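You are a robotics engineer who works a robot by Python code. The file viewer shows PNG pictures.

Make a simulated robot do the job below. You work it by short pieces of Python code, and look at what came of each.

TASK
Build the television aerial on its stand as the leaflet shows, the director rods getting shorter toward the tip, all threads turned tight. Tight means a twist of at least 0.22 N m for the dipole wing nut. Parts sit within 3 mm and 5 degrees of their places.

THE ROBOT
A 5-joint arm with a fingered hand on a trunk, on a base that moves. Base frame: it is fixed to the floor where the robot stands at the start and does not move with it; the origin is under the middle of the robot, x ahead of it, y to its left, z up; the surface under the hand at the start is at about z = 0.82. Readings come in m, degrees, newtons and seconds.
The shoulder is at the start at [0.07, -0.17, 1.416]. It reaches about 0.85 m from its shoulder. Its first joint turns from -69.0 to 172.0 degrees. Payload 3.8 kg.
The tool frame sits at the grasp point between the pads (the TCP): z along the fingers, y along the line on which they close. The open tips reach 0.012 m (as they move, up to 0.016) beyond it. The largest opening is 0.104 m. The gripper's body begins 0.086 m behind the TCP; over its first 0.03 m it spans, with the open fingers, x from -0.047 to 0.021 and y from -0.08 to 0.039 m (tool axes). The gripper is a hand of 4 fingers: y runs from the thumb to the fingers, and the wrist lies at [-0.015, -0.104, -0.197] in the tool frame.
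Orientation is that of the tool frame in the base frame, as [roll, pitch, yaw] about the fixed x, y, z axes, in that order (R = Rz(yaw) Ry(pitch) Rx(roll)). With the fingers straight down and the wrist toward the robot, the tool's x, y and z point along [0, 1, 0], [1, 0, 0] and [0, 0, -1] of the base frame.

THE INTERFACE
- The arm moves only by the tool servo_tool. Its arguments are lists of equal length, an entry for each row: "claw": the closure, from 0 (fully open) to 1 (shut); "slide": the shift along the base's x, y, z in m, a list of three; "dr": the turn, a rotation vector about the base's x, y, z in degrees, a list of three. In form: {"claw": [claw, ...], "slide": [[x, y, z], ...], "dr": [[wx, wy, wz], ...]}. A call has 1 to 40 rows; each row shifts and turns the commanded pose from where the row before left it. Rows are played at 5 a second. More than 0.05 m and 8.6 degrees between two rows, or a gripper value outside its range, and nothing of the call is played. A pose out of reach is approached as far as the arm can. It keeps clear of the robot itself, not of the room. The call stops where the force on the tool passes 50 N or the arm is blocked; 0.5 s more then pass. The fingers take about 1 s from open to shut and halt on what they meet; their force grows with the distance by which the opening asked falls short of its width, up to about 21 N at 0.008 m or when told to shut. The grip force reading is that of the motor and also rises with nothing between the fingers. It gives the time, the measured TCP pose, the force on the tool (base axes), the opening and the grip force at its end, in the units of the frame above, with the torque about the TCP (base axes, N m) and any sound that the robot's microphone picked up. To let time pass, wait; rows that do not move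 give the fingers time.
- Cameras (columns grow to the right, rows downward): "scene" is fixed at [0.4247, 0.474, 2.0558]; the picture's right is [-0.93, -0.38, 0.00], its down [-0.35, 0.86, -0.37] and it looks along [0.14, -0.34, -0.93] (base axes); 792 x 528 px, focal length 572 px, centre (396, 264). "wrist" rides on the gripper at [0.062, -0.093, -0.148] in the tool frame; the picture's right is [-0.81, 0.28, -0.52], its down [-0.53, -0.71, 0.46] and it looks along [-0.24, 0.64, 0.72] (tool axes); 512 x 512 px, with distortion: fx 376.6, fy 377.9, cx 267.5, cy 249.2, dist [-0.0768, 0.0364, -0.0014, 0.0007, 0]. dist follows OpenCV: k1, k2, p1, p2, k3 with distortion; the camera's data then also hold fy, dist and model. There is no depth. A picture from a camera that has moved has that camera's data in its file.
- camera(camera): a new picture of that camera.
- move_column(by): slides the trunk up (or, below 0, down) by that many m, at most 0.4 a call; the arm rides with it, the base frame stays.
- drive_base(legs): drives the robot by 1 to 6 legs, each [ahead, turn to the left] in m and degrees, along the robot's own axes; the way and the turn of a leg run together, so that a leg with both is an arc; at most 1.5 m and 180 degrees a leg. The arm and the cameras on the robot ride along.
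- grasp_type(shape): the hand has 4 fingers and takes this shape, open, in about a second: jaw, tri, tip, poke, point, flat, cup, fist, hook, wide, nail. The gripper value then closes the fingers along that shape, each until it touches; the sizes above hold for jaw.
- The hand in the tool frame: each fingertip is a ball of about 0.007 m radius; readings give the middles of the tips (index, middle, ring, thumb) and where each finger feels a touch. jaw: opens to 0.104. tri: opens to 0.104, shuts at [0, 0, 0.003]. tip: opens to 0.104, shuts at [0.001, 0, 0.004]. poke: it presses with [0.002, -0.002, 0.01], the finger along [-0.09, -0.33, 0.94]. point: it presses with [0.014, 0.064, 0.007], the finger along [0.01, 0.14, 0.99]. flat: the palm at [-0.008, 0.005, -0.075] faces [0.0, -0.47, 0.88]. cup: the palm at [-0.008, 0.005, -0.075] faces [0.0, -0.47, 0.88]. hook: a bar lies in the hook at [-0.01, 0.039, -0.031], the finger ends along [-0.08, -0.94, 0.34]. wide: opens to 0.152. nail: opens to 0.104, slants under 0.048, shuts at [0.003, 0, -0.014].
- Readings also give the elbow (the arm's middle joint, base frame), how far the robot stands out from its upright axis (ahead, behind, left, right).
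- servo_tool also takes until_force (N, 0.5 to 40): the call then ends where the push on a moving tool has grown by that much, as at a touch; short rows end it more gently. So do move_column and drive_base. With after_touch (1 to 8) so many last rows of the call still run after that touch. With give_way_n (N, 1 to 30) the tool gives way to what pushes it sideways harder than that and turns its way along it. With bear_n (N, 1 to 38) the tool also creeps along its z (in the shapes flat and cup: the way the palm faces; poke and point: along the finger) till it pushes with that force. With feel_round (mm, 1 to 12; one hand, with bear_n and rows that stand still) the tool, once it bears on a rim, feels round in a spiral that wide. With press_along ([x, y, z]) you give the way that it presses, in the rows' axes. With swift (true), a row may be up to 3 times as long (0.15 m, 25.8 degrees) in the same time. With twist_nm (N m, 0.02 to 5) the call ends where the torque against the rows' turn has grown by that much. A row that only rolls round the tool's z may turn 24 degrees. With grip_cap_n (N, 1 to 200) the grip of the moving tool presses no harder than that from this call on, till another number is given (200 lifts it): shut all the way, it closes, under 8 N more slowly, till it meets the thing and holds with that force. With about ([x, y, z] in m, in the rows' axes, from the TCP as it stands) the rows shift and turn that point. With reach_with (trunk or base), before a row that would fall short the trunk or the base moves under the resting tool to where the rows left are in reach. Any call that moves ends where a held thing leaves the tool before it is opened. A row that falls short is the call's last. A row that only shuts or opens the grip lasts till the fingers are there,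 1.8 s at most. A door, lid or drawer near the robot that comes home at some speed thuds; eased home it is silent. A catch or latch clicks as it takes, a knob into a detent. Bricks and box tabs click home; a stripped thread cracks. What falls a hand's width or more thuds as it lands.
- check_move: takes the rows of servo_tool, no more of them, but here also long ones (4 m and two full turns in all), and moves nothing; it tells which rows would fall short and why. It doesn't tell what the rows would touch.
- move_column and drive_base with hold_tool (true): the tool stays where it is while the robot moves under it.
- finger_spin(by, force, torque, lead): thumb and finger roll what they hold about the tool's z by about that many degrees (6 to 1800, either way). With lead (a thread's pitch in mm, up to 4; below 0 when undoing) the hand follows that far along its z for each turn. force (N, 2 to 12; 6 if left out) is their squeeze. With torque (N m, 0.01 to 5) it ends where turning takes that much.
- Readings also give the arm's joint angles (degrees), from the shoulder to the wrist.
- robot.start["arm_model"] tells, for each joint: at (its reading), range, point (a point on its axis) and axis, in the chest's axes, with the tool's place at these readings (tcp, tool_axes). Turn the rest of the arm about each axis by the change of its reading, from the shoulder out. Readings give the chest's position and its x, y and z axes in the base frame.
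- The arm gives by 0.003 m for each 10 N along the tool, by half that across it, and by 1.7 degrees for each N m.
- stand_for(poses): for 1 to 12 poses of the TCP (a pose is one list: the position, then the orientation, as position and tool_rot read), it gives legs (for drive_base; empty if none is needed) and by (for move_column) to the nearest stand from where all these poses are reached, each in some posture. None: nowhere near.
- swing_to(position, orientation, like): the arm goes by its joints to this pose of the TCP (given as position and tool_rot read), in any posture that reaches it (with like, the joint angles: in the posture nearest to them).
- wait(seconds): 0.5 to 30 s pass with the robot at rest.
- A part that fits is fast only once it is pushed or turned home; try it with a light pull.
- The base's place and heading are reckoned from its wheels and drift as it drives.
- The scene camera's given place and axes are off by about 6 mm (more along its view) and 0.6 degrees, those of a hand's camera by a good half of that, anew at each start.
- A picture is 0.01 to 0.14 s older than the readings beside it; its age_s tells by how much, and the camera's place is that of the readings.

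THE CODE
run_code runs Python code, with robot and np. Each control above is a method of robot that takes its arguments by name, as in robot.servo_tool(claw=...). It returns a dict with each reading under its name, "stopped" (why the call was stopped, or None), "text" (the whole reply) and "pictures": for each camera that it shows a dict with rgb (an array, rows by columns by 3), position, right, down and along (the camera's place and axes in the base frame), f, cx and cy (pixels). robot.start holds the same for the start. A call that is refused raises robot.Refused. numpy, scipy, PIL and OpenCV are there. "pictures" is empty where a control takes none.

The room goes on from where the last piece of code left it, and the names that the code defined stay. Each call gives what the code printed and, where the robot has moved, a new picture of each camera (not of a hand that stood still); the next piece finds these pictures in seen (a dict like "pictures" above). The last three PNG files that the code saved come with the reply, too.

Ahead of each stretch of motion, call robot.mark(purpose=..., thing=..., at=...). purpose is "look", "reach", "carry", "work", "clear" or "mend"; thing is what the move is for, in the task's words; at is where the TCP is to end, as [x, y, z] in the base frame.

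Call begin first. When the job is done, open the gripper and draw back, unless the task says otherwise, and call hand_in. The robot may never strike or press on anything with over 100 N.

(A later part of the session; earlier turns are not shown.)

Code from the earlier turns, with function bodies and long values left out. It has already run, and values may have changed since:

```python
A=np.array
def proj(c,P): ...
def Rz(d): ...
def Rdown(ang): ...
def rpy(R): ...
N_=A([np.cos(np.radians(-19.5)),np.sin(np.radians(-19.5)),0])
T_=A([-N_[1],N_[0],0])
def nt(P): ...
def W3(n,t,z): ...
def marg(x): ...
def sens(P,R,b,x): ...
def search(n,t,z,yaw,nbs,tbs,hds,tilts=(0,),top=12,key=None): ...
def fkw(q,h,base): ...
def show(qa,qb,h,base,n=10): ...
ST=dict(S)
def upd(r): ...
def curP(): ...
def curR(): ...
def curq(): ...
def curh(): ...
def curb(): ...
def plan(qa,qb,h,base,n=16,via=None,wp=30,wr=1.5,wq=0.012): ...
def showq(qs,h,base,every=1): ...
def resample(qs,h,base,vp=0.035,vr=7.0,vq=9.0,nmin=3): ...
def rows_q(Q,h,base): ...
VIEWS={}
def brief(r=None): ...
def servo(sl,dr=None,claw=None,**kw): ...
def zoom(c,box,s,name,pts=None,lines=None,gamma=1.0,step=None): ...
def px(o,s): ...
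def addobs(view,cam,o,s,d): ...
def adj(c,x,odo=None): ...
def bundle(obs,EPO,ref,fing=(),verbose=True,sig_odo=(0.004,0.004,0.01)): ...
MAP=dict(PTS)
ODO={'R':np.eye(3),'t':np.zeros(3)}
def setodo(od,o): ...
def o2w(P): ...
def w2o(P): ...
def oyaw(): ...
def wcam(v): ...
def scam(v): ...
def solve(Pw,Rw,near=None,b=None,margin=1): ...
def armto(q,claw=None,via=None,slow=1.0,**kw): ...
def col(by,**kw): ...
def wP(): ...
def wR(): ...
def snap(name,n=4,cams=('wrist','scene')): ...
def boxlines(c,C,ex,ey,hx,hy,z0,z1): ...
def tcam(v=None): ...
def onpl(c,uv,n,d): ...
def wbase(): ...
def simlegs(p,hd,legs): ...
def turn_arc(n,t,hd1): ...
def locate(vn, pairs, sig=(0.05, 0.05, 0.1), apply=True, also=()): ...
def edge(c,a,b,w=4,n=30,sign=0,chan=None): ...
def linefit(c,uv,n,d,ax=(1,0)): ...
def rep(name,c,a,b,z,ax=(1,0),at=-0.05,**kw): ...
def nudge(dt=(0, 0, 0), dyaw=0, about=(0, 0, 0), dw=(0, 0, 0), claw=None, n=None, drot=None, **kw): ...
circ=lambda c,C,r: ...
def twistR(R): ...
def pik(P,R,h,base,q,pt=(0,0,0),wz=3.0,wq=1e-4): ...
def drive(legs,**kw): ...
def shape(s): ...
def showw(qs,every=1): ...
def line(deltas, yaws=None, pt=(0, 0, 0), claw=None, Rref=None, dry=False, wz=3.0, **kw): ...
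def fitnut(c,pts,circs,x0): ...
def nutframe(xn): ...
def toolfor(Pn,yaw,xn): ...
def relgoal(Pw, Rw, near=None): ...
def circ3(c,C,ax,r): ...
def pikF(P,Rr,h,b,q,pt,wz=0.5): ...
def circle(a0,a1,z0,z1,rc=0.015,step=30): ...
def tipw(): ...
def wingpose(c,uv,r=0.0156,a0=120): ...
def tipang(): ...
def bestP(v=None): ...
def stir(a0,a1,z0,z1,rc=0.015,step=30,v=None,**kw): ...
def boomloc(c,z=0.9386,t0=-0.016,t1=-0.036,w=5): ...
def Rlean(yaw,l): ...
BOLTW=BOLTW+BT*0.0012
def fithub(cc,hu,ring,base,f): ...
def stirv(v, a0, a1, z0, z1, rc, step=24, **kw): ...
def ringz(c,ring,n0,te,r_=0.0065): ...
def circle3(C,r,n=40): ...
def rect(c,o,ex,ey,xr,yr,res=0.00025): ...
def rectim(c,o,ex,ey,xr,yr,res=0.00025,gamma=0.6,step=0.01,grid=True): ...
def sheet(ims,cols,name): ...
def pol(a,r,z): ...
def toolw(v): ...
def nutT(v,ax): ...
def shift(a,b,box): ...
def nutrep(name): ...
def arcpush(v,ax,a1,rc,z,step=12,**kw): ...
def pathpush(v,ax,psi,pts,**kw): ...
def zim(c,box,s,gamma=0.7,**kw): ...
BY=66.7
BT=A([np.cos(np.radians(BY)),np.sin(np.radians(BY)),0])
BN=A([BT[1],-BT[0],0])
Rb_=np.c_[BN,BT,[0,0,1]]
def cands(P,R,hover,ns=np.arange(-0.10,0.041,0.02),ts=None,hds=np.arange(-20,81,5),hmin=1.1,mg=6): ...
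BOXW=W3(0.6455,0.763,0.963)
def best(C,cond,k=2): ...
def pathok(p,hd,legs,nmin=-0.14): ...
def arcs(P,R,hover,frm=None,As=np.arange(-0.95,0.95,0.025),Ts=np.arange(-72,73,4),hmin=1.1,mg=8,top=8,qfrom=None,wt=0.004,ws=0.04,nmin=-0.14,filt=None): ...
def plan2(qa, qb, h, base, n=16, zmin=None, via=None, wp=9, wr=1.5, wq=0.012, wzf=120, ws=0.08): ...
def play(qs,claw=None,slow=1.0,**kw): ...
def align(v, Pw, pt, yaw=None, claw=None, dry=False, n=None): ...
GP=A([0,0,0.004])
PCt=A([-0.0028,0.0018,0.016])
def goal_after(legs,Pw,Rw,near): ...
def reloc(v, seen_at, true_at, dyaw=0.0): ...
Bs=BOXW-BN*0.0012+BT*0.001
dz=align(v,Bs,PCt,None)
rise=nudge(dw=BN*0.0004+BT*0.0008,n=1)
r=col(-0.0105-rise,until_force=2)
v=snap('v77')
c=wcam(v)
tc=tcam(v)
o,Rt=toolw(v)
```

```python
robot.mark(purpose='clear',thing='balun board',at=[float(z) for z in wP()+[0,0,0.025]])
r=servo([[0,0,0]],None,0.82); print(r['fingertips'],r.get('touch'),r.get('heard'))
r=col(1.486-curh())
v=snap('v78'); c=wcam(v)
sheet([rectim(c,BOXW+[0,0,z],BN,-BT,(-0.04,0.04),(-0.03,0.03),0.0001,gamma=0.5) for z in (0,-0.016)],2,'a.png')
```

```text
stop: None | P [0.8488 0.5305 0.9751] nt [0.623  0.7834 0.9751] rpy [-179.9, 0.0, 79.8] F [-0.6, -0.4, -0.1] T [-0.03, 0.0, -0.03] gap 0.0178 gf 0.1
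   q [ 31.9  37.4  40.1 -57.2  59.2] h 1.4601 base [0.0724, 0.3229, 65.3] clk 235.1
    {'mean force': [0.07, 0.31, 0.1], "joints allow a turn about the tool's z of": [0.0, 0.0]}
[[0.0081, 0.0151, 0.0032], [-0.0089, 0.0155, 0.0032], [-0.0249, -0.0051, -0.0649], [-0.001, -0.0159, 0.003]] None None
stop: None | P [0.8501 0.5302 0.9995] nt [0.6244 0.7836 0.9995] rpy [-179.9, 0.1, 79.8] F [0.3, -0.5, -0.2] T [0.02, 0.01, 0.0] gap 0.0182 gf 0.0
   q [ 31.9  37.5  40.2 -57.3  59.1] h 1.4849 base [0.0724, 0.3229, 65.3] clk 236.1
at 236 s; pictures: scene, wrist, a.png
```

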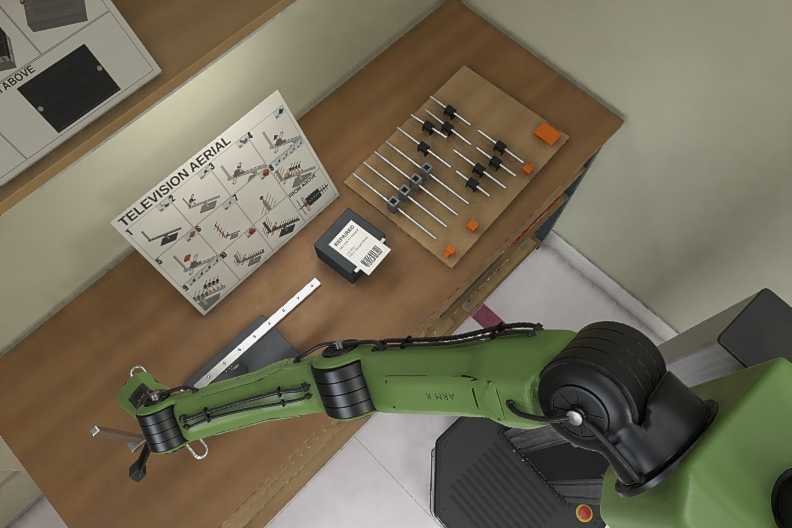

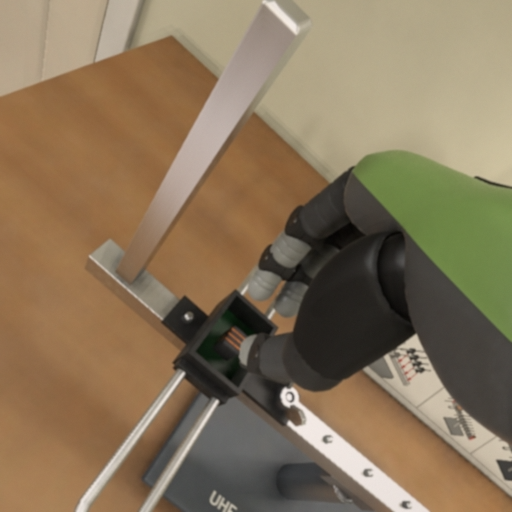

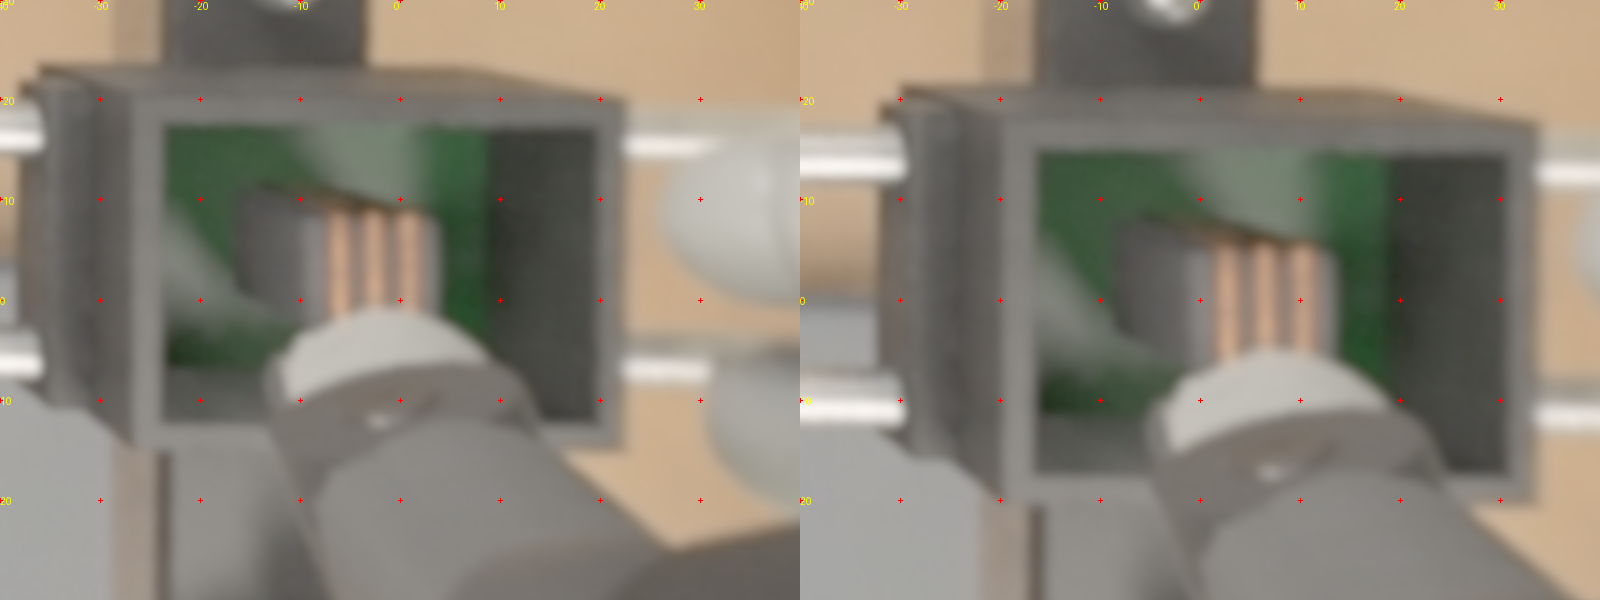

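```python
def depth(view,org,axis,edge_app,wall):
    cp=(wcam(VIEWS[view])['position']-org)@Rb_; return cp[2]*((wall-cp[axis])/(edge_app-cp[axis])-1)
print('board top',depth('v78',BOXW,0,0.0088,0.0197-0.001),depth('v78',BOXW,1,-0.0066,-0.0122+0.001))
print('floor',depth('v55',BOLTW+[0,0,0.0224],0,0.0103,0.0212),depth('v53',BOLTW+[0,0,0.0224],0,0.0054,0.0212),depth('v47',BOLTW+[0,0,0.0224],0,-0.0055,0.0198))
LID=np.mean([MAP[k] for k in ('lMM','lMP','lPM','lPP')],0); Plid=A([LID[0],LID[1],0.8415])
O1=arcs(Plid,Rdown(-19.3),0.06,As=np.arange(-0.7,0.1,0.02),Ts=np.arange(-90,10,3),top=10,nmin=-0.22)
```

```text
board top 0.015695329011465742 0.015722040202223057
floor 0.019741749850330278 0.02019811536330284 0.019933229861972403
cost a turn | n t hd | q h | dh dq marg 224
[0.45, -0.12, -36.0, -0.08, 0.22, 27.75, -47.34, 61.43, 24.25, 35.67, 98.45, 1.32, 1.67, 3.31, 18.66]
[0.45, -0.16, -33.0, -0.09, 0.18, 30.75, -45.8, 58.69, 27.11, 30.25, 97.81, 1.35, 1.39, 2.97, 20.2]
[0.45, -0.18, -30.0, -0.1, 0.16, 33.75, -43.75, 55.7, 24.55, 29.91, 96.77, 1.37, 1.36, 2.8, 22.25]
[0.45, -0.1, -39.0, -0.07, 0.24, 24.75, -48.82, 64.36, 25.83, 36.55, 99.26, 1.31, 1.72, 3.63, 17.18]
[0.45, -0.14, -36.0, -0.09, 0.2, 27.75, -47.54, 61.68, 29.06, 30.95, 98.76, 1.34, 1.43, 3.17, 18.46]
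[0.45, -0.12, -39.0, -0.08, 0.22, 24.75, -49.0, 64.68, 30.53, 31.92, 99.61, 1.32, 1.49, 3.33, 17.0]
[0.46, -0.1, -42.0, -0.07, 0.24, 21.75, -50.22, 67.65, 31.63, 33.1, 100.38, 1.3, 1.56, 3.51, 15.78]
[0.46, -0.08, -42.0, -0.07, 0.26, 21.75, -50.05, 67.29, 26.99, 37.67, 99.98, 1.29, 1.81, 3.85, 15.95]
[0.46, -0.08, -45.0, -0.07, 0.26, 18.75, -51.24, 70.6, 32.42, 34.44, 101.06, 1.28, 1.65, 3.7, 14.76]
[0.46, -0.2, -30.0, -0.1, 0.15, 33.75, -43.92, 55.96, 29.06, 25.49, 97.06, 1.38, 1.23, 2.57, 22.08]
at 236 s; pictures: none, as the robot has not moved
```

```python
robot.mark(purpose='reach',thing='dipole box lid',at=[float(z) for z in Plid])
drive([[-0.16,-33]])
xg=relgoal(Plid,Rdown(-19.3),near=A([-46,59,27,30,98])); print(xg)
qs=plan2(curq(),xg[:5],curh(),curb(),zmin=0.94); showw(qs,2)
v=snap('v79'); c=wcam(v)
pts=A([MAP[k] for k in ('r1','r2','r3','r4','R4b','R3b','R2b','R1b')])
zoom(c,(0,0,512,512),2,'a.png',pts=proj(c,pts)); print(proj(c,pts).round(1).tolist())
```

```text
stop: None | P [ 0.7274 -0.0598  1.0007] nt [0.7056 0.1864 1.0007] rpy [-179.8, 0.1, 45.3] F [-0.6, -0.3, -0.6] T [-0.04, 0.03, -0.04] gap 0.0182 gf 0.1
   q [ 31.8  37.5  40.5 -57.5  59.2] h 1.4845 base [-0.032, 0.2076, 30.6] clk 238.3
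   base by wheels [-0.0908  0.188 ] hd 29.4 | by command [-0.0916  0.1849] hd 30.7
[-45.4573  58.6757  26.6837  30.5442  97.568    1.3525]
[ 32.  38.  40. -58.  59.] tcp [0.71  0.185 1.001] yaw -45 lean 0 knuckle [0.756 0.164 1.041] cam [0.653 0.281 1.149]
[ 16.  41.  52. -55.  69.] tcp [0.685 0.127 0.971] yaw -45 lean 5 knuckle [0.727 0.108 1.015] cam [0.617 0.229 1.11 ]
[ -0.  45.  61. -49.  78.] tcp [0.657 0.068 0.954] yaw -42 lean 10 knuckle [0.696 0.051 1.002] cam [0.573 0.169 1.085]
[-17.  52.  67. -38.  88.] tcp [0.629 0.008 0.949] yaw -36 lean 12 knuckle [ 0.668 -0.004  0.998] cam [0.53  0.1   1.076]
[-31.  58.  67. -25.  97.] tcp [ 0.603 -0.051  0.95 ] yaw -29 lean 10 knuckle [ 0.645 -0.058  0.998] cam [0.497 0.029 1.079]
[-42.  63.  62. -11. 102.] tcp [ 0.578 -0.11   0.951] yaw -23 lean 6 knuckle [ 0.624 -0.113  0.996] cam [ 0.475 -0.04   1.089]
[-47.  64.  53.   4. 104.] tcp [ 0.555 -0.17   0.955] yaw -21 lean 2 knuckle [ 0.603 -0.171  0.996] cam [ 0.458 -0.106  1.099]
[-48.  62.  41.  17. 102.] tcp [ 0.53  -0.23   0.961] yaw -20 lean 0 knuckle [ 0.58  -0.231  1.002] cam [ 0.437 -0.169  1.11 ]
[-45.  59.  27.  31.  98.] tcp [ 0.501 -0.287  0.974] yaw -19 lean 0 knuckle [ 0.551 -0.287  1.014] cam [ 0.408 -0.226  1.122]
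[[366.8, 438.9], [334.9, 443.0], [298.3, 447.0], [256.5, 451.4], [259.5, 676.5], [308.0, 652.0], [349.5, 632.1], [386.1, 615.3]]
at 238 s; pictures: scene, wrist, a.png
```

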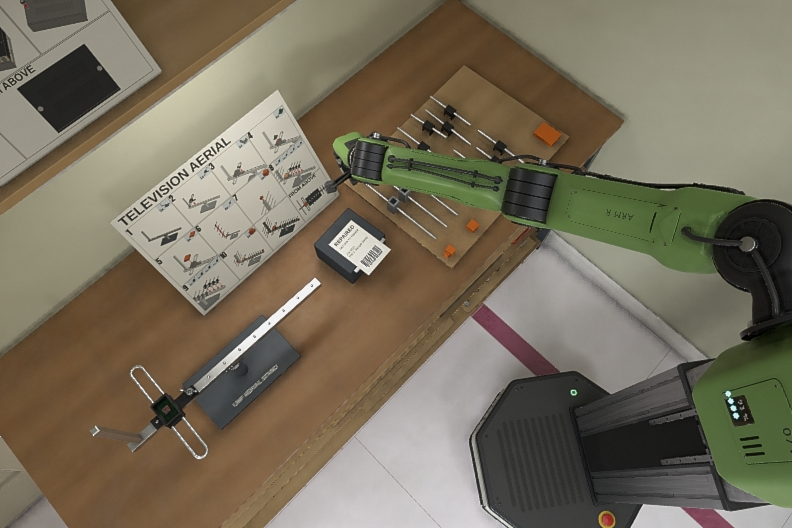

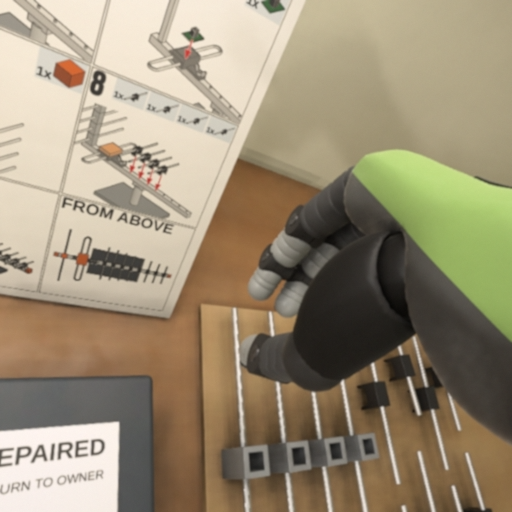

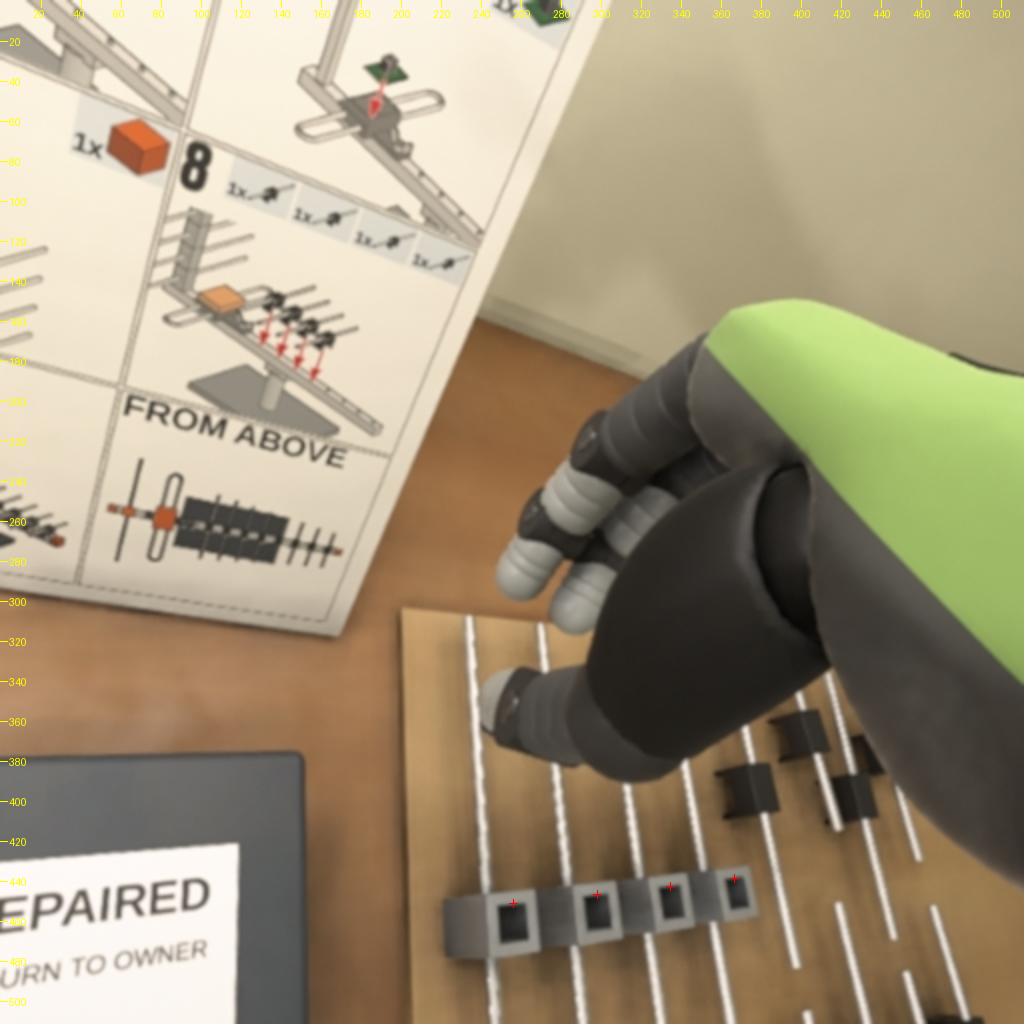

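```python
locate('v79',[(MAP['r1'],(368.5,446)),(MAP['r2'],(336.3,451)),(MAP['r3'],(299,455.7)),(MAP['r4'],(256.7,461.5)),(MAP['R4a'],(233.8,307.7)),(MAP['R3a'],(270,311.5)),(MAP['f1b'],(397.5,483.5)),(MAP['f3b'],(446,469))])
xg=relgoal(Plid,Rdown(-19.3),near=A([-46,59,27,30,98])); print(xg)
qs=plan2(curq(),xg[:5],curh(),curb(),zmin=0.94)
play(qs,claw=0.29)
col(0.875-wP()[2])
v=snap('v80'); c=wcam(v); print(ST['fingertips'])
sheet([rectim(c,A([LID[0],LID[1],z]),-T_,-N_,(-0.04,0.04),(-0.04,0.04),0.000115,gamma=0.7) for z in (0.8415,0.8295)],2,'a.png')
```

```text
odo change [ 0.0067 -0.0018] -0.07146853019574728 res [[-0.5, 0.8], [-0.5, 0.4], [-0.1, 0.4], [0.1, -0.2], [0.8, -0.3], [-1.1, -0.9], [1.1, -0.4], [0.7, -0.2]]
[-44.6905  57.6797  26.2073  30.659   96.321    1.3594]
NOT PLAYED would fall short: row 17 (row 17: the arm is stretched; short by 0.025 m and 0.0 degrees; another posture of the arm reaches the last pose; with reach_with the robot looks for a place from which the rows are in reach)
fingertips at the last pose, as now bent (base frame): [[0.385, -0.432, 0.963], [0.378, -0.448, 0.963], [0.351, -0.456, 1.022], [0.35, -0.429, 0.964]]
Traceback (most recent call last):
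  File "code156", line 4, in <module>
    play(qs,claw=0.29)
    ~~~~^^^^^^^^^^^^^^
  File "code143", line 24, in play
    if 'would fall short' in c: print('NOT PLAYED',c['text']); raise RuntimeError('short')
                                                               ^^^^^^^^^^^^^^^^^^^^^^^^^^^
RuntimeError: short
at 238 s; pictures: scene, wrist
```

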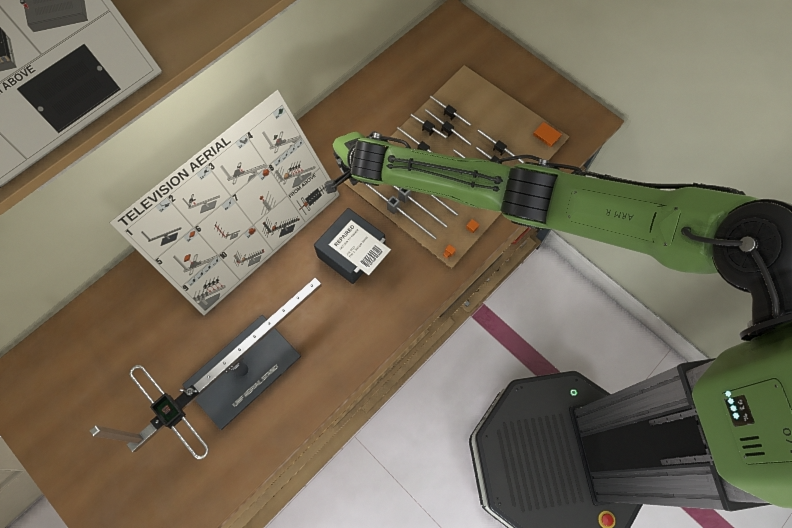

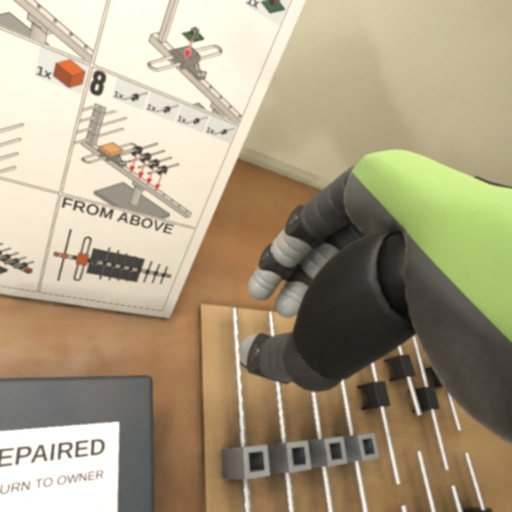

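```python
b=curb(); h=curh(); Q=resample(qs,h,b); print(len(Q)); print(Q[14:].round(1))
for e in (34,32,30,28):
    q2=xg[:5].copy(); q2[2]=e; q2[3]-=(e-26)*0.9
    Q2=resample(plan2(curq(),q2,h,b,zmin=0.94),h,b); sl,dr=rows_q(Q2,h,b); print(e,len(sl),robot.check_move(claw=[0]*len(sl),slide=sl,dr=dr)['text'][:160])
```

```text
19
[[-47.2  62.   48.3   9.4 102.1]
 [-47.1  60.9  41.9  16.2 100.8]
 [-46.2  59.4  35.   22.8  98.9]
 [-45.2  58.3  29.2  28.   97.2]
 [-44.7  57.7  26.2  30.7  96.3]]
34 17 every row is in reach
fingertips at the last pose, as now bent (base frame): [[0.405, -0.402, 0.944], [0.399, -0.419, 0.944], [0.371, -0.427, 1.003], [0.37, -0.
32 17 every row is in reach
fingertips at the last pose, as now bent (base frame): [[0.4, -0.41, 0.948], [0.394, -0.427, 0.948], [0.366, -0.435, 1.007], [0.365, -0.40
30 17 every row is in reach
fingertips at the last pose, as now bent (base frame): [[0.395, -0.418, 0.953], [0.388, -0.435, 0.953], [0.361, -0.442, 1.012], [0.36, -0.
28 17 every row is in reach
fingertips at the last pose, as now bent (base frame): [[0.39, -0.426, 0.958], [0.383, -0.442, 0.958], [0.356, -0.45, 1.017], [0.355, -0.4
at 238 s; pictures: scene, wrist
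```

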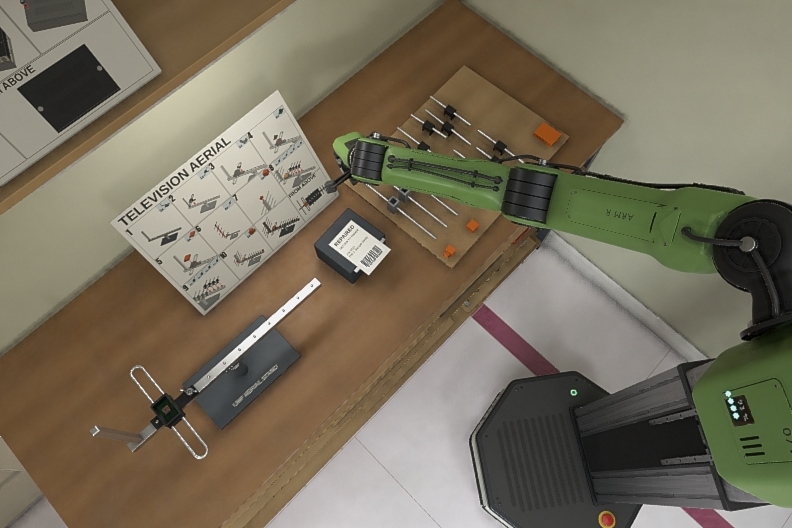

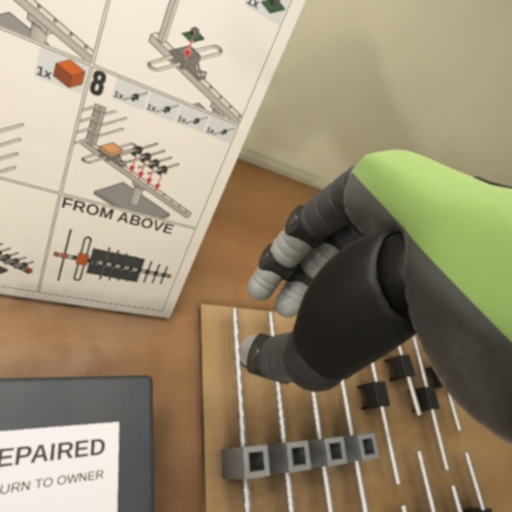

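```python
drive([[-0.04,0]])
xg=relgoal(Plid,Rdown(-19.3),near=A([-46,59,34,24,98])); print(xg)
qs=plan2(curq(),xg[:5],curh(),curb(),zmin=0.94)
play(qs,claw=0.29)
col(0.875-wP()[2])
v=snap('v80'); c=wcam(v); print(ST['fingertips'])
sheet([rectim(c,A([LID[0],LID[1],z]),-T_,-N_,(-0.04,0.04),(-0.04,0.04),0.000115,gamma=0.7) for z in (0.8415,0.8295)],2,'a.png')
```

```text
stop: None | P [ 0.6922 -0.0821  0.9999] nt [0.6799 0.1537 0.9999] rpy [-180.0, 0.1, 45.3] F [-0.8, 0.0, 0.7] T [0.0, 0.04, -0.01] gap 0.0182 gf 0.0
   q [ 31.8  37.5  40.5 -57.5  59.2] h 1.4837 base [-0.0616, 0.1838, 31.1] clk 239.8
   base by wheels [-0.112   0.1534] hd 30.6 | by command [-0.1103  0.1547] hd 30.7
[-47.0663  60.5004  35.0487  23.0272  99.8483   1.3595]
stop: None | P [ 0.3637 -0.4329  0.9661] nt [ 0.4873 -0.2867  0.9661] rpy [179.9, -0.3, 70.7] F [-0.7, 0.5, 0.4] T [-0.02, -0.02, -0.02] gap 0.0738 gf 0.0
   q [-46.5  60.1  34.9  23.   99.3] h 1.4869 base [-0.0615, 0.1839, 31.1] clk 243.6
    {"joints allow a turn about the tool's z of": [0.0, 0.0]}
stop: None | P [ 0.3643 -0.4345  0.8753] nt [ 0.4884 -0.288   0.8753] rpy [179.8, -0.2, 70.7] F [-0.2, 0.3, -0.3] T [0.01, 0.03, -0.02] gap 0.0738 gf 0.2
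   q [-46.6  60.2  34.8  23.   99.4] h 1.395 base [-0.0615, 0.1839, 31.1] clk 245.2
[[0.0096, 0.044, 0.0042], [-0.0088, 0.0442, 0.0041], [-0.0251, -0.0071, -0.0549], [0.0003, -0.0451, 0.0033]]
at 245 s; pictures: scene, wrist, a.png
```

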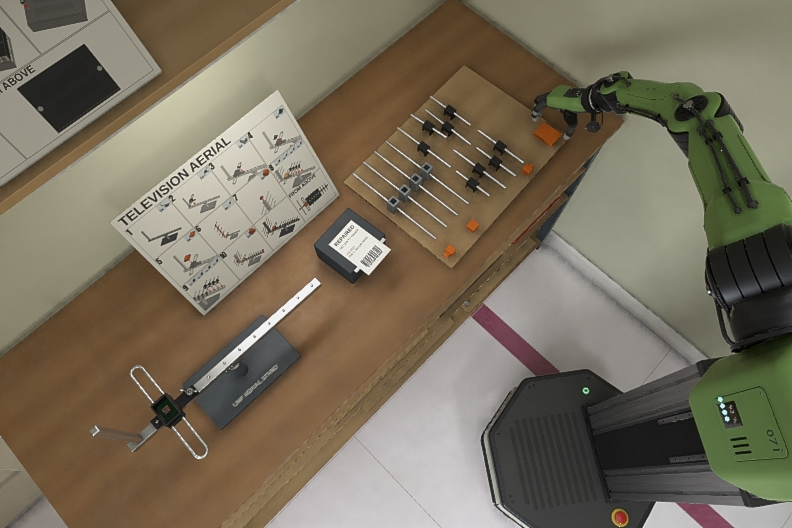

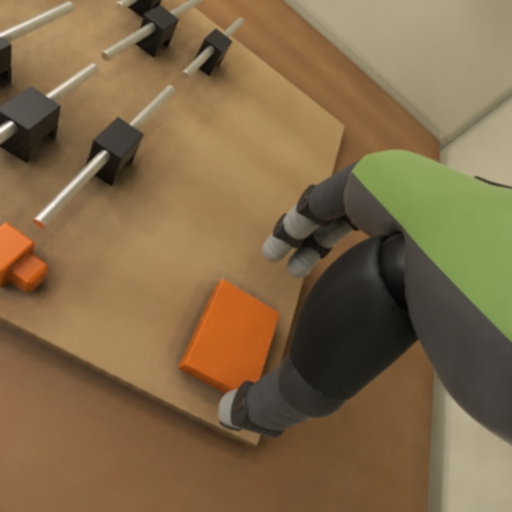

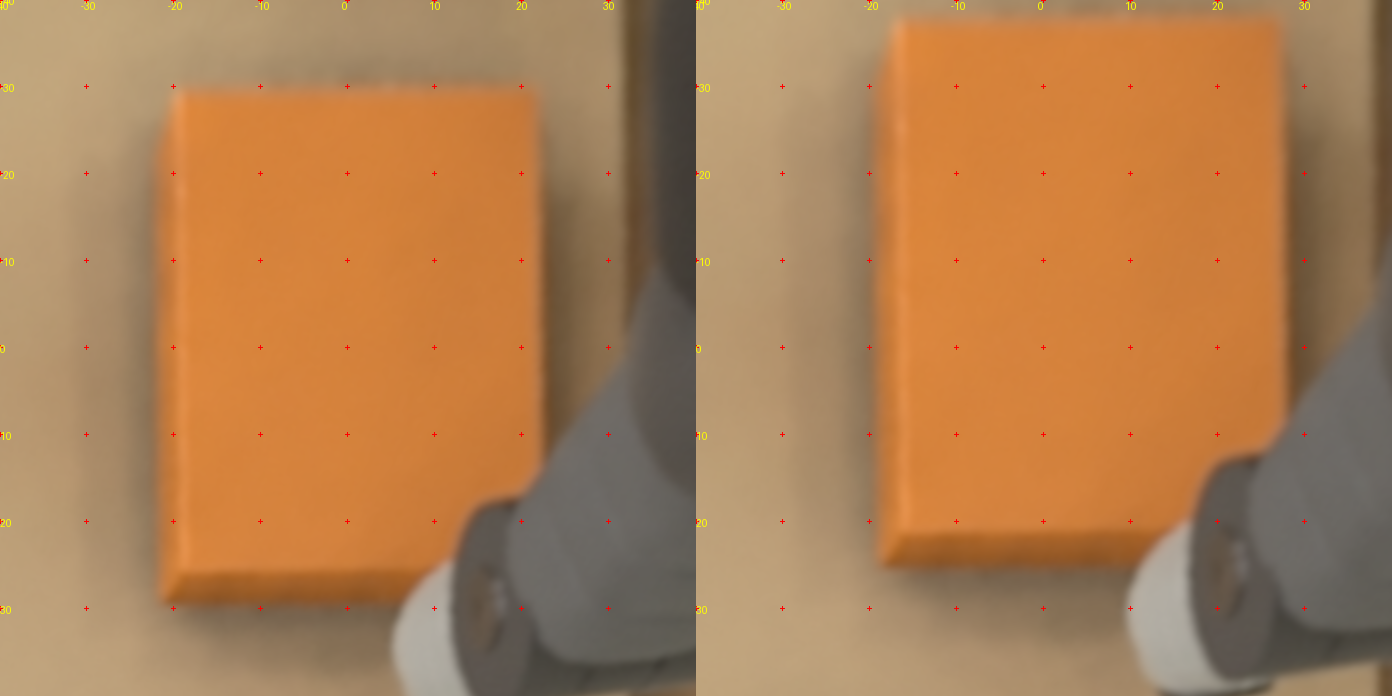

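```python
lid=A([LID[0],LID[1],0.8376])+N_*0.0021-T_*0.0015
dz=align(v,lid,GP,-19.0); print(dz)
col(dz,until_force=3)
v=snap('v81'); o,Rt=toolw(v); print(Rt.T@(lid-o))
sheet([rectim(tcam(v),[0,0,z],[-1,0,0],[0,-1,0],(-0.04,0.04),(-0.045,0.045),0.000125,gamma=0.7) for z in (0.0,0.012)],2,'a.png')
```

```text
shift [-0.0002  0.0011  0.0336] dyaw 0.2
stop: None | P [ 0.3658 -0.4342  0.8777] nt [ 0.4898 -0.2872  0.8777] rpy [-179.9, -0.1, 70.8] F [0.2, -0.4, 0.7] T [-0.01, 0.01, -0.01] gap 0.0738 gf 0.1
   q [-47.   60.6  35.1  23.1  99.9] h 1.3949 base [-0.0615, 0.1839, 31.1] clk 245.8
    {"joints allow a turn about the tool's z of": [0.0, 0.0]}
-0.03539916730344006
stop: None | P [ 0.3646 -0.4336  0.8419] nt [ 0.4884 -0.287   0.8419] rpy [-179.9, -0.1, 70.8] F [1.4, -0.2, -0.3] T [0.03, -0.01, -0.01] gap 0.0738 gf 0.1
   q [-47.   60.6  35.   23.1  99.9] h 1.3603 base [-0.0615, 0.1839, 31.1] clk 248.7
[-0.0016 -0.0001  0.0045]
at 249 s; pictures: scene, wrist, a.png
```

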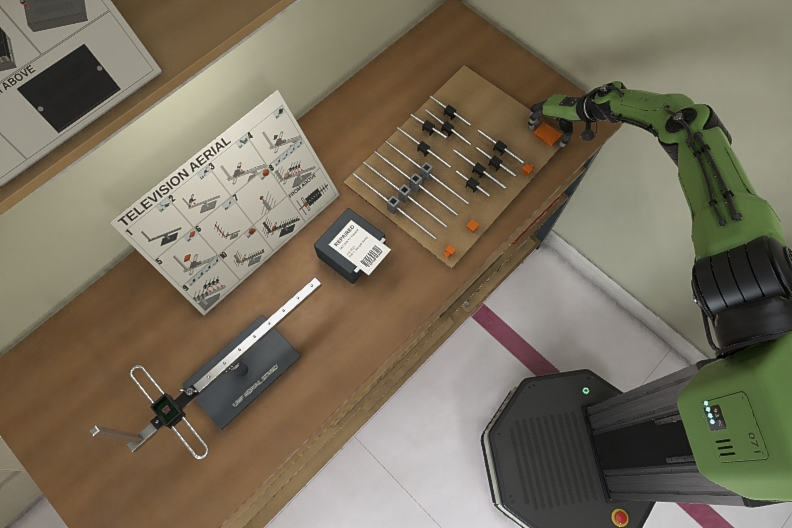

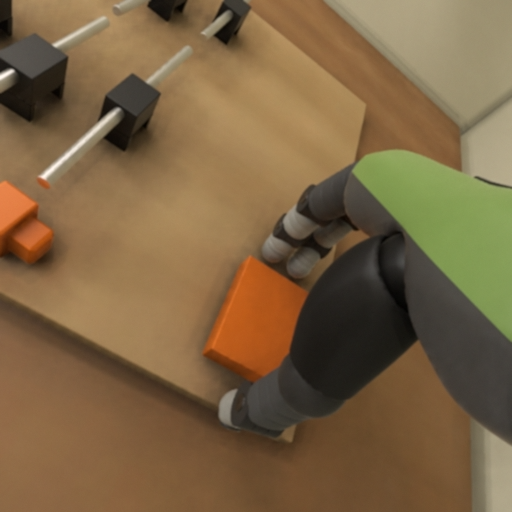

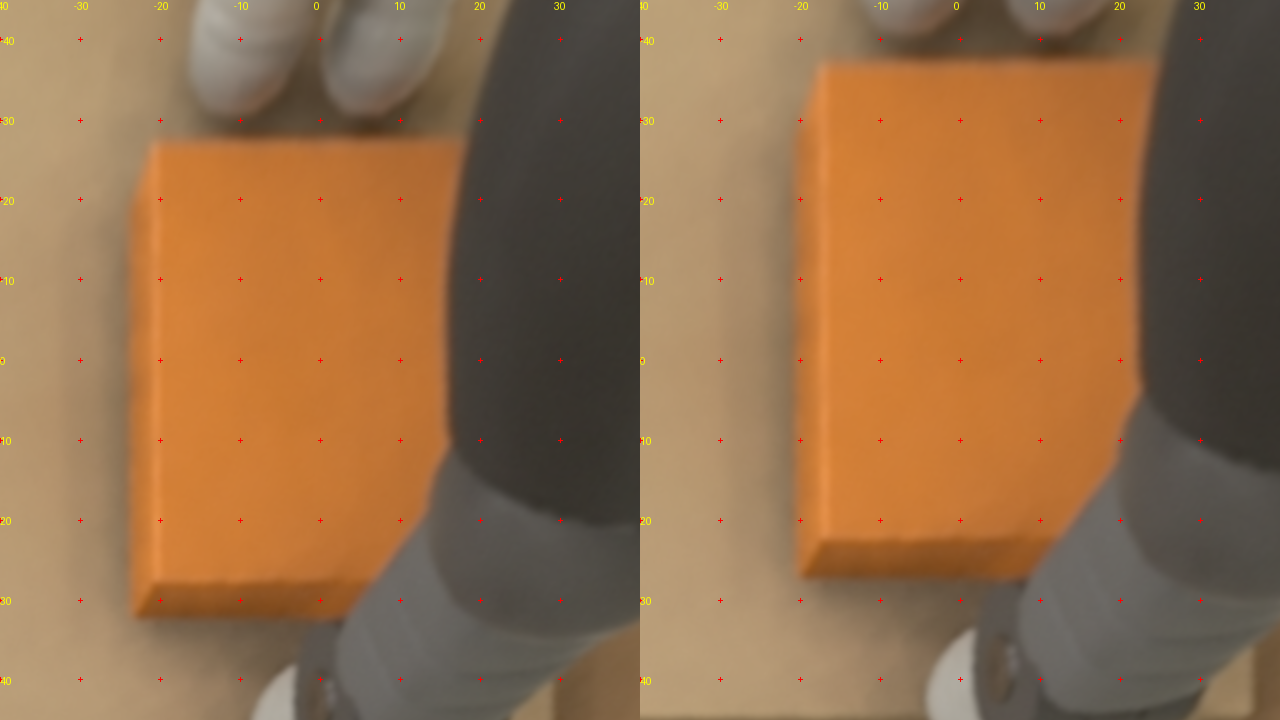

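```python
r=servo([[0,0,0]],None,1.0,grip_cap_n=10); print(r['fingertips'],r.get('touch'))
robot.mark(purpose='carry',thing='dipole box lid',at=[float(z) for z in BOXW+[0,0,0.003]])
r=col(1.484-curh()); print(r['fingertips'],r.get('touch'))
v=snap('v82'); tc=tcam(v)
sheet([rectim(tc,[0,0,z],[-1,0,0],[0,-1,0],(-0.04,0.04),(-0.045,0.045),0.000125,gamma=0.7) for z in (0.0,0.0105)],2,'a.png')
Rlid=Rdown(BY-90)
O2=arcs(BOXW+[0,0,0.003],Rlid,0.035,As=np.arange(0.05,0.6,0.01),Ts=np.arange(10,51,2),hmin=1.3,top=8,nmin=-0.2,filt=lambda x:x[2]>42)
```

```text
stop: None | P [ 0.3645 -0.4336  0.8416] nt [ 0.4883 -0.2871  0.8416] rpy [180.0, -0.2, 70.7] F [-0.2, 0.3, -0.4] T [0.0, 0.0, 0.0] gap 0.0512 gf 9.7
   q [-47.   60.5  35.   23.1  99.9] h 1.3603 base [-0.0615, 0.1839, 31.1] clk 250.2
    {'mean force': [-0.05, -0.21, 0.16], 'touch': [[0.0095, 0.0267, 0.0037], [-0.0088, 0.0256, 0.0039], None, [0.0001, -0.0297, 0.0032]], "joints allow a turn about the tool's z of": [0.0, 0.0]}
[[0.0082, 0.0326, 0.0048], [-0.0098, 0.0318, 0.0038], [-0.0257, -0.0069, -0.0578], [0.0005, -0.035, 0.0032]] [[0.0095, 0.0267, 0.0037], [-0.0088, 0.0256, 0.0039], None, [0.0001, -0.0297, 0.0032]]
stop: None | P [ 0.3646 -0.4344  0.9642] nt [ 0.4887 -0.2878  0.9642] rpy [-179.6, -0.2, 70.9] F [0.0, -0.3, 0.1] T [0.01, -0.01, -0.01] gap 0.0501 gf 10.5
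   q [-47.5  60.7  35.5  23.  100.2] h 1.4822 base [-0.0615, 0.1839, 31.1] clk 252.2
    {'touch': [[0.0082, 0.0265, 0.0039], [-0.0086, 0.0254, 0.0039], None, [0.0002, -0.0293, 0.0036]]}
[[0.0077, 0.0315, 0.0036], [-0.0091, 0.0306, 0.0045], [-0.0248, -0.005, -0.0645], [0.0005, -0.035, 0.0032]] [[0.0082, 0.0265, 0.0039], [-0.0086, 0.0254, 0.0039], None, [0.0002, -0.0293, 0.0036]]
cost a turn | n t hd | q h | dh dq marg 28
[0.58, 0.21, 34.0, -0.03, 0.34, 64.68, 28.74, 40.23, 48.25, -69.68, 70.29, 1.43, 2.05, 4.37, 45.32]
[0.59, 0.23, 32.0, -0.02, 0.36, 62.68, 25.02, 38.98, 55.49, -72.93, 71.34, 1.43, 2.09, 4.33, 42.07]
[0.6, 0.26, 30.0, -0.0, 0.39, 60.68, 19.61, 37.71, 63.32, -75.36, 73.31, 1.44, 1.94, 4.06, 39.64]
[0.61, 0.2, 34.0, -0.03, 0.34, 64.68, 31.02, 40.84, 48.94, -72.11, 68.69, 1.4, 2.46, 4.94, 42.89]
[0.61, 0.25, 30.0, -0.01, 0.38, 60.68, 21.82, 38.02, 63.15, -76.93, 71.92, 1.42, 2.17, 4.38, 38.07]
[0.61, 0.22, 32.0, -0.02, 0.35, 62.68, 27.33, 39.46, 55.79, -75.02, 69.81, 1.41, 2.43, 4.8, 39.98]
[0.62, 0.29, 28.0, 0.02, 0.41, 58.68, 14.74, 36.88, 71.75, -78.76, 74.76, 1.44, 1.88, 3.98, 36.24]
[0.62, 0.18, 36.0, -0.04, 0.32, 66.68, 35.17, 42.65, 43.01, -70.39, 67.01, 1.39, 2.67, 5.38, 41.01]
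at 252 s; pictures: scene, wrist, a.png
```

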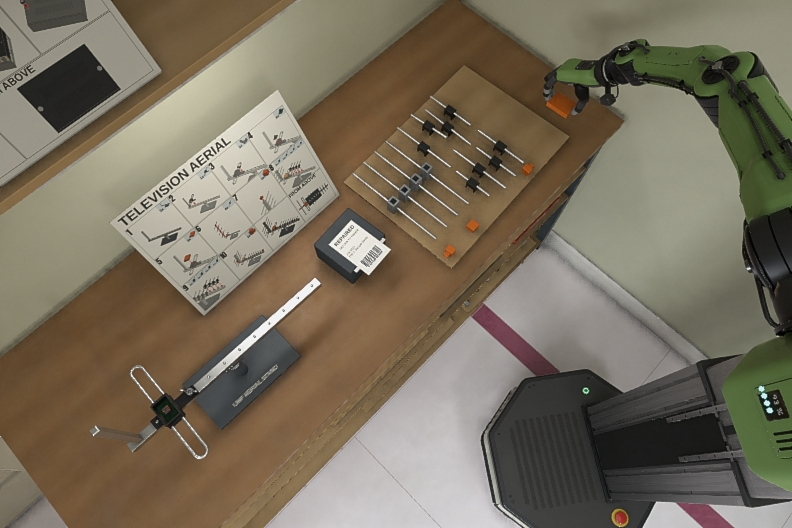

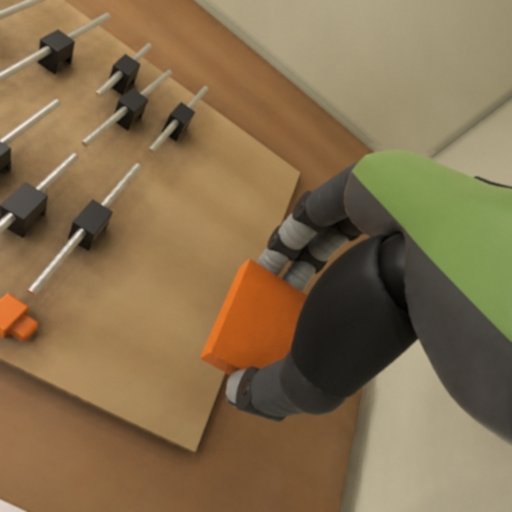

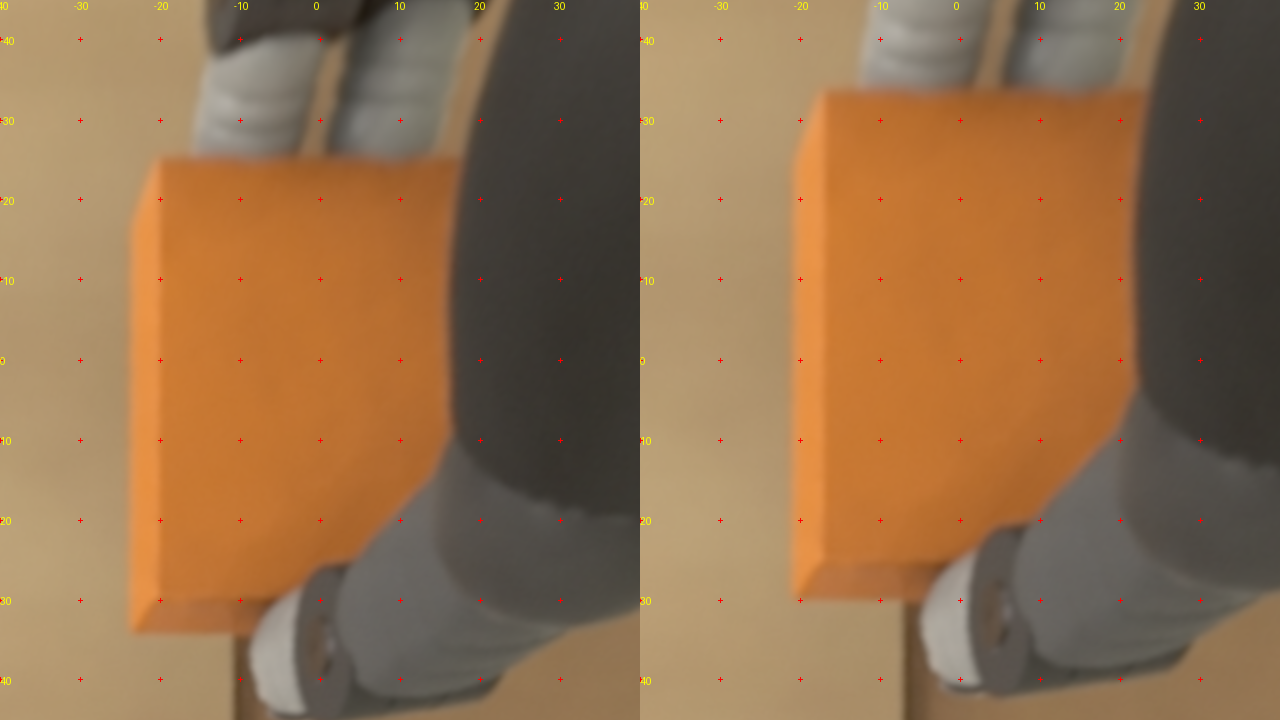

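```python
def sweep(q,legs,n=4):
    p,hd=wbase(); out=[]
    for a,t in legs:
        for s in np.linspace(0,1,n+1):
            p1,h1=simlegs(p,hd,[[a*s,t*s]]); out.append(nt(fkw(q[:5],curh(),(p1[0],p1[1],h1))[0]).round(3).tolist())
        p,hd=p1,h1
    print('sweep',out)
LIDt=A([0.0,-0.0022,0.0105]); legs=[[0.23,32]]
xg=goal_after(legs,BOXW-Rlid@LIDt-BT*0.004,Rlid,[25,39,55,-73,71]); print(xg); sweep(xg,legs)
qs=plan2(curq(),xg[:5],curh(),curb(),zmin=0.955); showw(qs,4)
r=play(qs)
r=drive(legs); print(r['fingertips'],r.get('touch'))
v=snap('v83'); c=wcam(v); tc=tcam(v)
sheet([rectim(c,BOXW+[0,0,-0.0204],BN,-BT,(-0.05,0.05),(-0.1,0.07),0.0002,gamma=0.5),rectim(tc,[0,0,0.0105],[-1,0,0],[0,-1,0],(-0.04,0.04),(-0.045,0.045),0.000125,gamma=0.7)],2,'a.png')
```

```text
[ 24.6414  38.901   54.2159 -71.3558  71.5927   1.4439]
sweep [[0.665, 0.138, 1.012], [0.694, 0.293, 1.012], [0.7, 0.45, 1.012], [0.685, 0.606, 1.012], [0.647, 0.759, 1.012]]
[-48.  61.  36.  23. 100.] tcp [ 0.5   -0.287  0.965] yaw -19 lean 0 knuckle [ 0.551 -0.287  1.005] cam [ 0.408 -0.226  1.114]
[-48.  65.  59.  -2. 107.] tcp [ 0.542 -0.181  0.955] yaw -23 lean 2 knuckle [ 0.59  -0.184  0.997] cam [ 0.447 -0.114  1.1  ]
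[-33.  59.  72. -31. 101.] tcp [ 0.58  -0.074  0.955] yaw -32 lean 10 knuckle [ 0.621 -0.084  1.003] cam [0.478 0.01  1.085]
[ -4.  46.  69. -57.  86.] tcp [0.622 0.033 0.963] yaw -48 lean 10 knuckle [0.659 0.012 1.011] cam [0.547 0.14  1.095]
[ 25.  39.  54. -71.  72.] tcp [0.665 0.138 1.012] yaw -55 lean 0 knuckle [0.706 0.109 1.052] cam [0.626 0.243 1.16 ]
stop: None | P [ 0.663  -0.087   1.0138] nt [0.654  0.1393 1.0138] rpy [-180.0, 0.1, 35.0] F [-0.3, 0.1, 0.4] T [-0.04, -0.03, -0.04] gap 0.0496 gf 9.7
   q [ 25.3  39.   53.8 -71.4  70.9] h 1.4822 base [-0.0615, 0.1839, 31.1] clk 255.9
    {'touch': [[0.0079, 0.0258, 0.003], [-0.0092, 0.0258, 0.004], None, [0.0001, -0.0301, 0.0023]], "joints allow a turn about the tool's z of": [0.0, 0.0]}
stop: None | P [0.8535 0.5235 1.0142] nt [0.6298 0.7784 1.0142] rpy [180.0, -0.1, 68.3] F [0.5, -0.2, 0.3] T [0.08, 0.01, 0.01] gap 0.0493 gf 9.8
   q [ 25.2  39.   53.8 -71.3  71. ] h 1.4804 base [0.0991, 0.3538, 63.9] clk 258.4
    {'touch': [[0.0091, 0.0264, 0.0048], [-0.0092, 0.0262, 0.0039], None, [0.001, -0.0301, 0.0038]]}
   base by wheels [-0.0158  0.365 ] hd 64.0 | by command [-0.0179  0.3619] hd 62.7
[[0.0091, 0.0307, 0.004], [-0.0091, 0.0306, 0.0045], [-0.0251, -0.0043, -0.0649], [0.0019, -0.035, 0.0026]] [[0.0091, 0.0264, 0.0048], [-0.0092, 0.0262, 0.0039], None, [0.001, -0.0301, 0.0038]]
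at 258 s; pictures: scene, wrist, a.png
```

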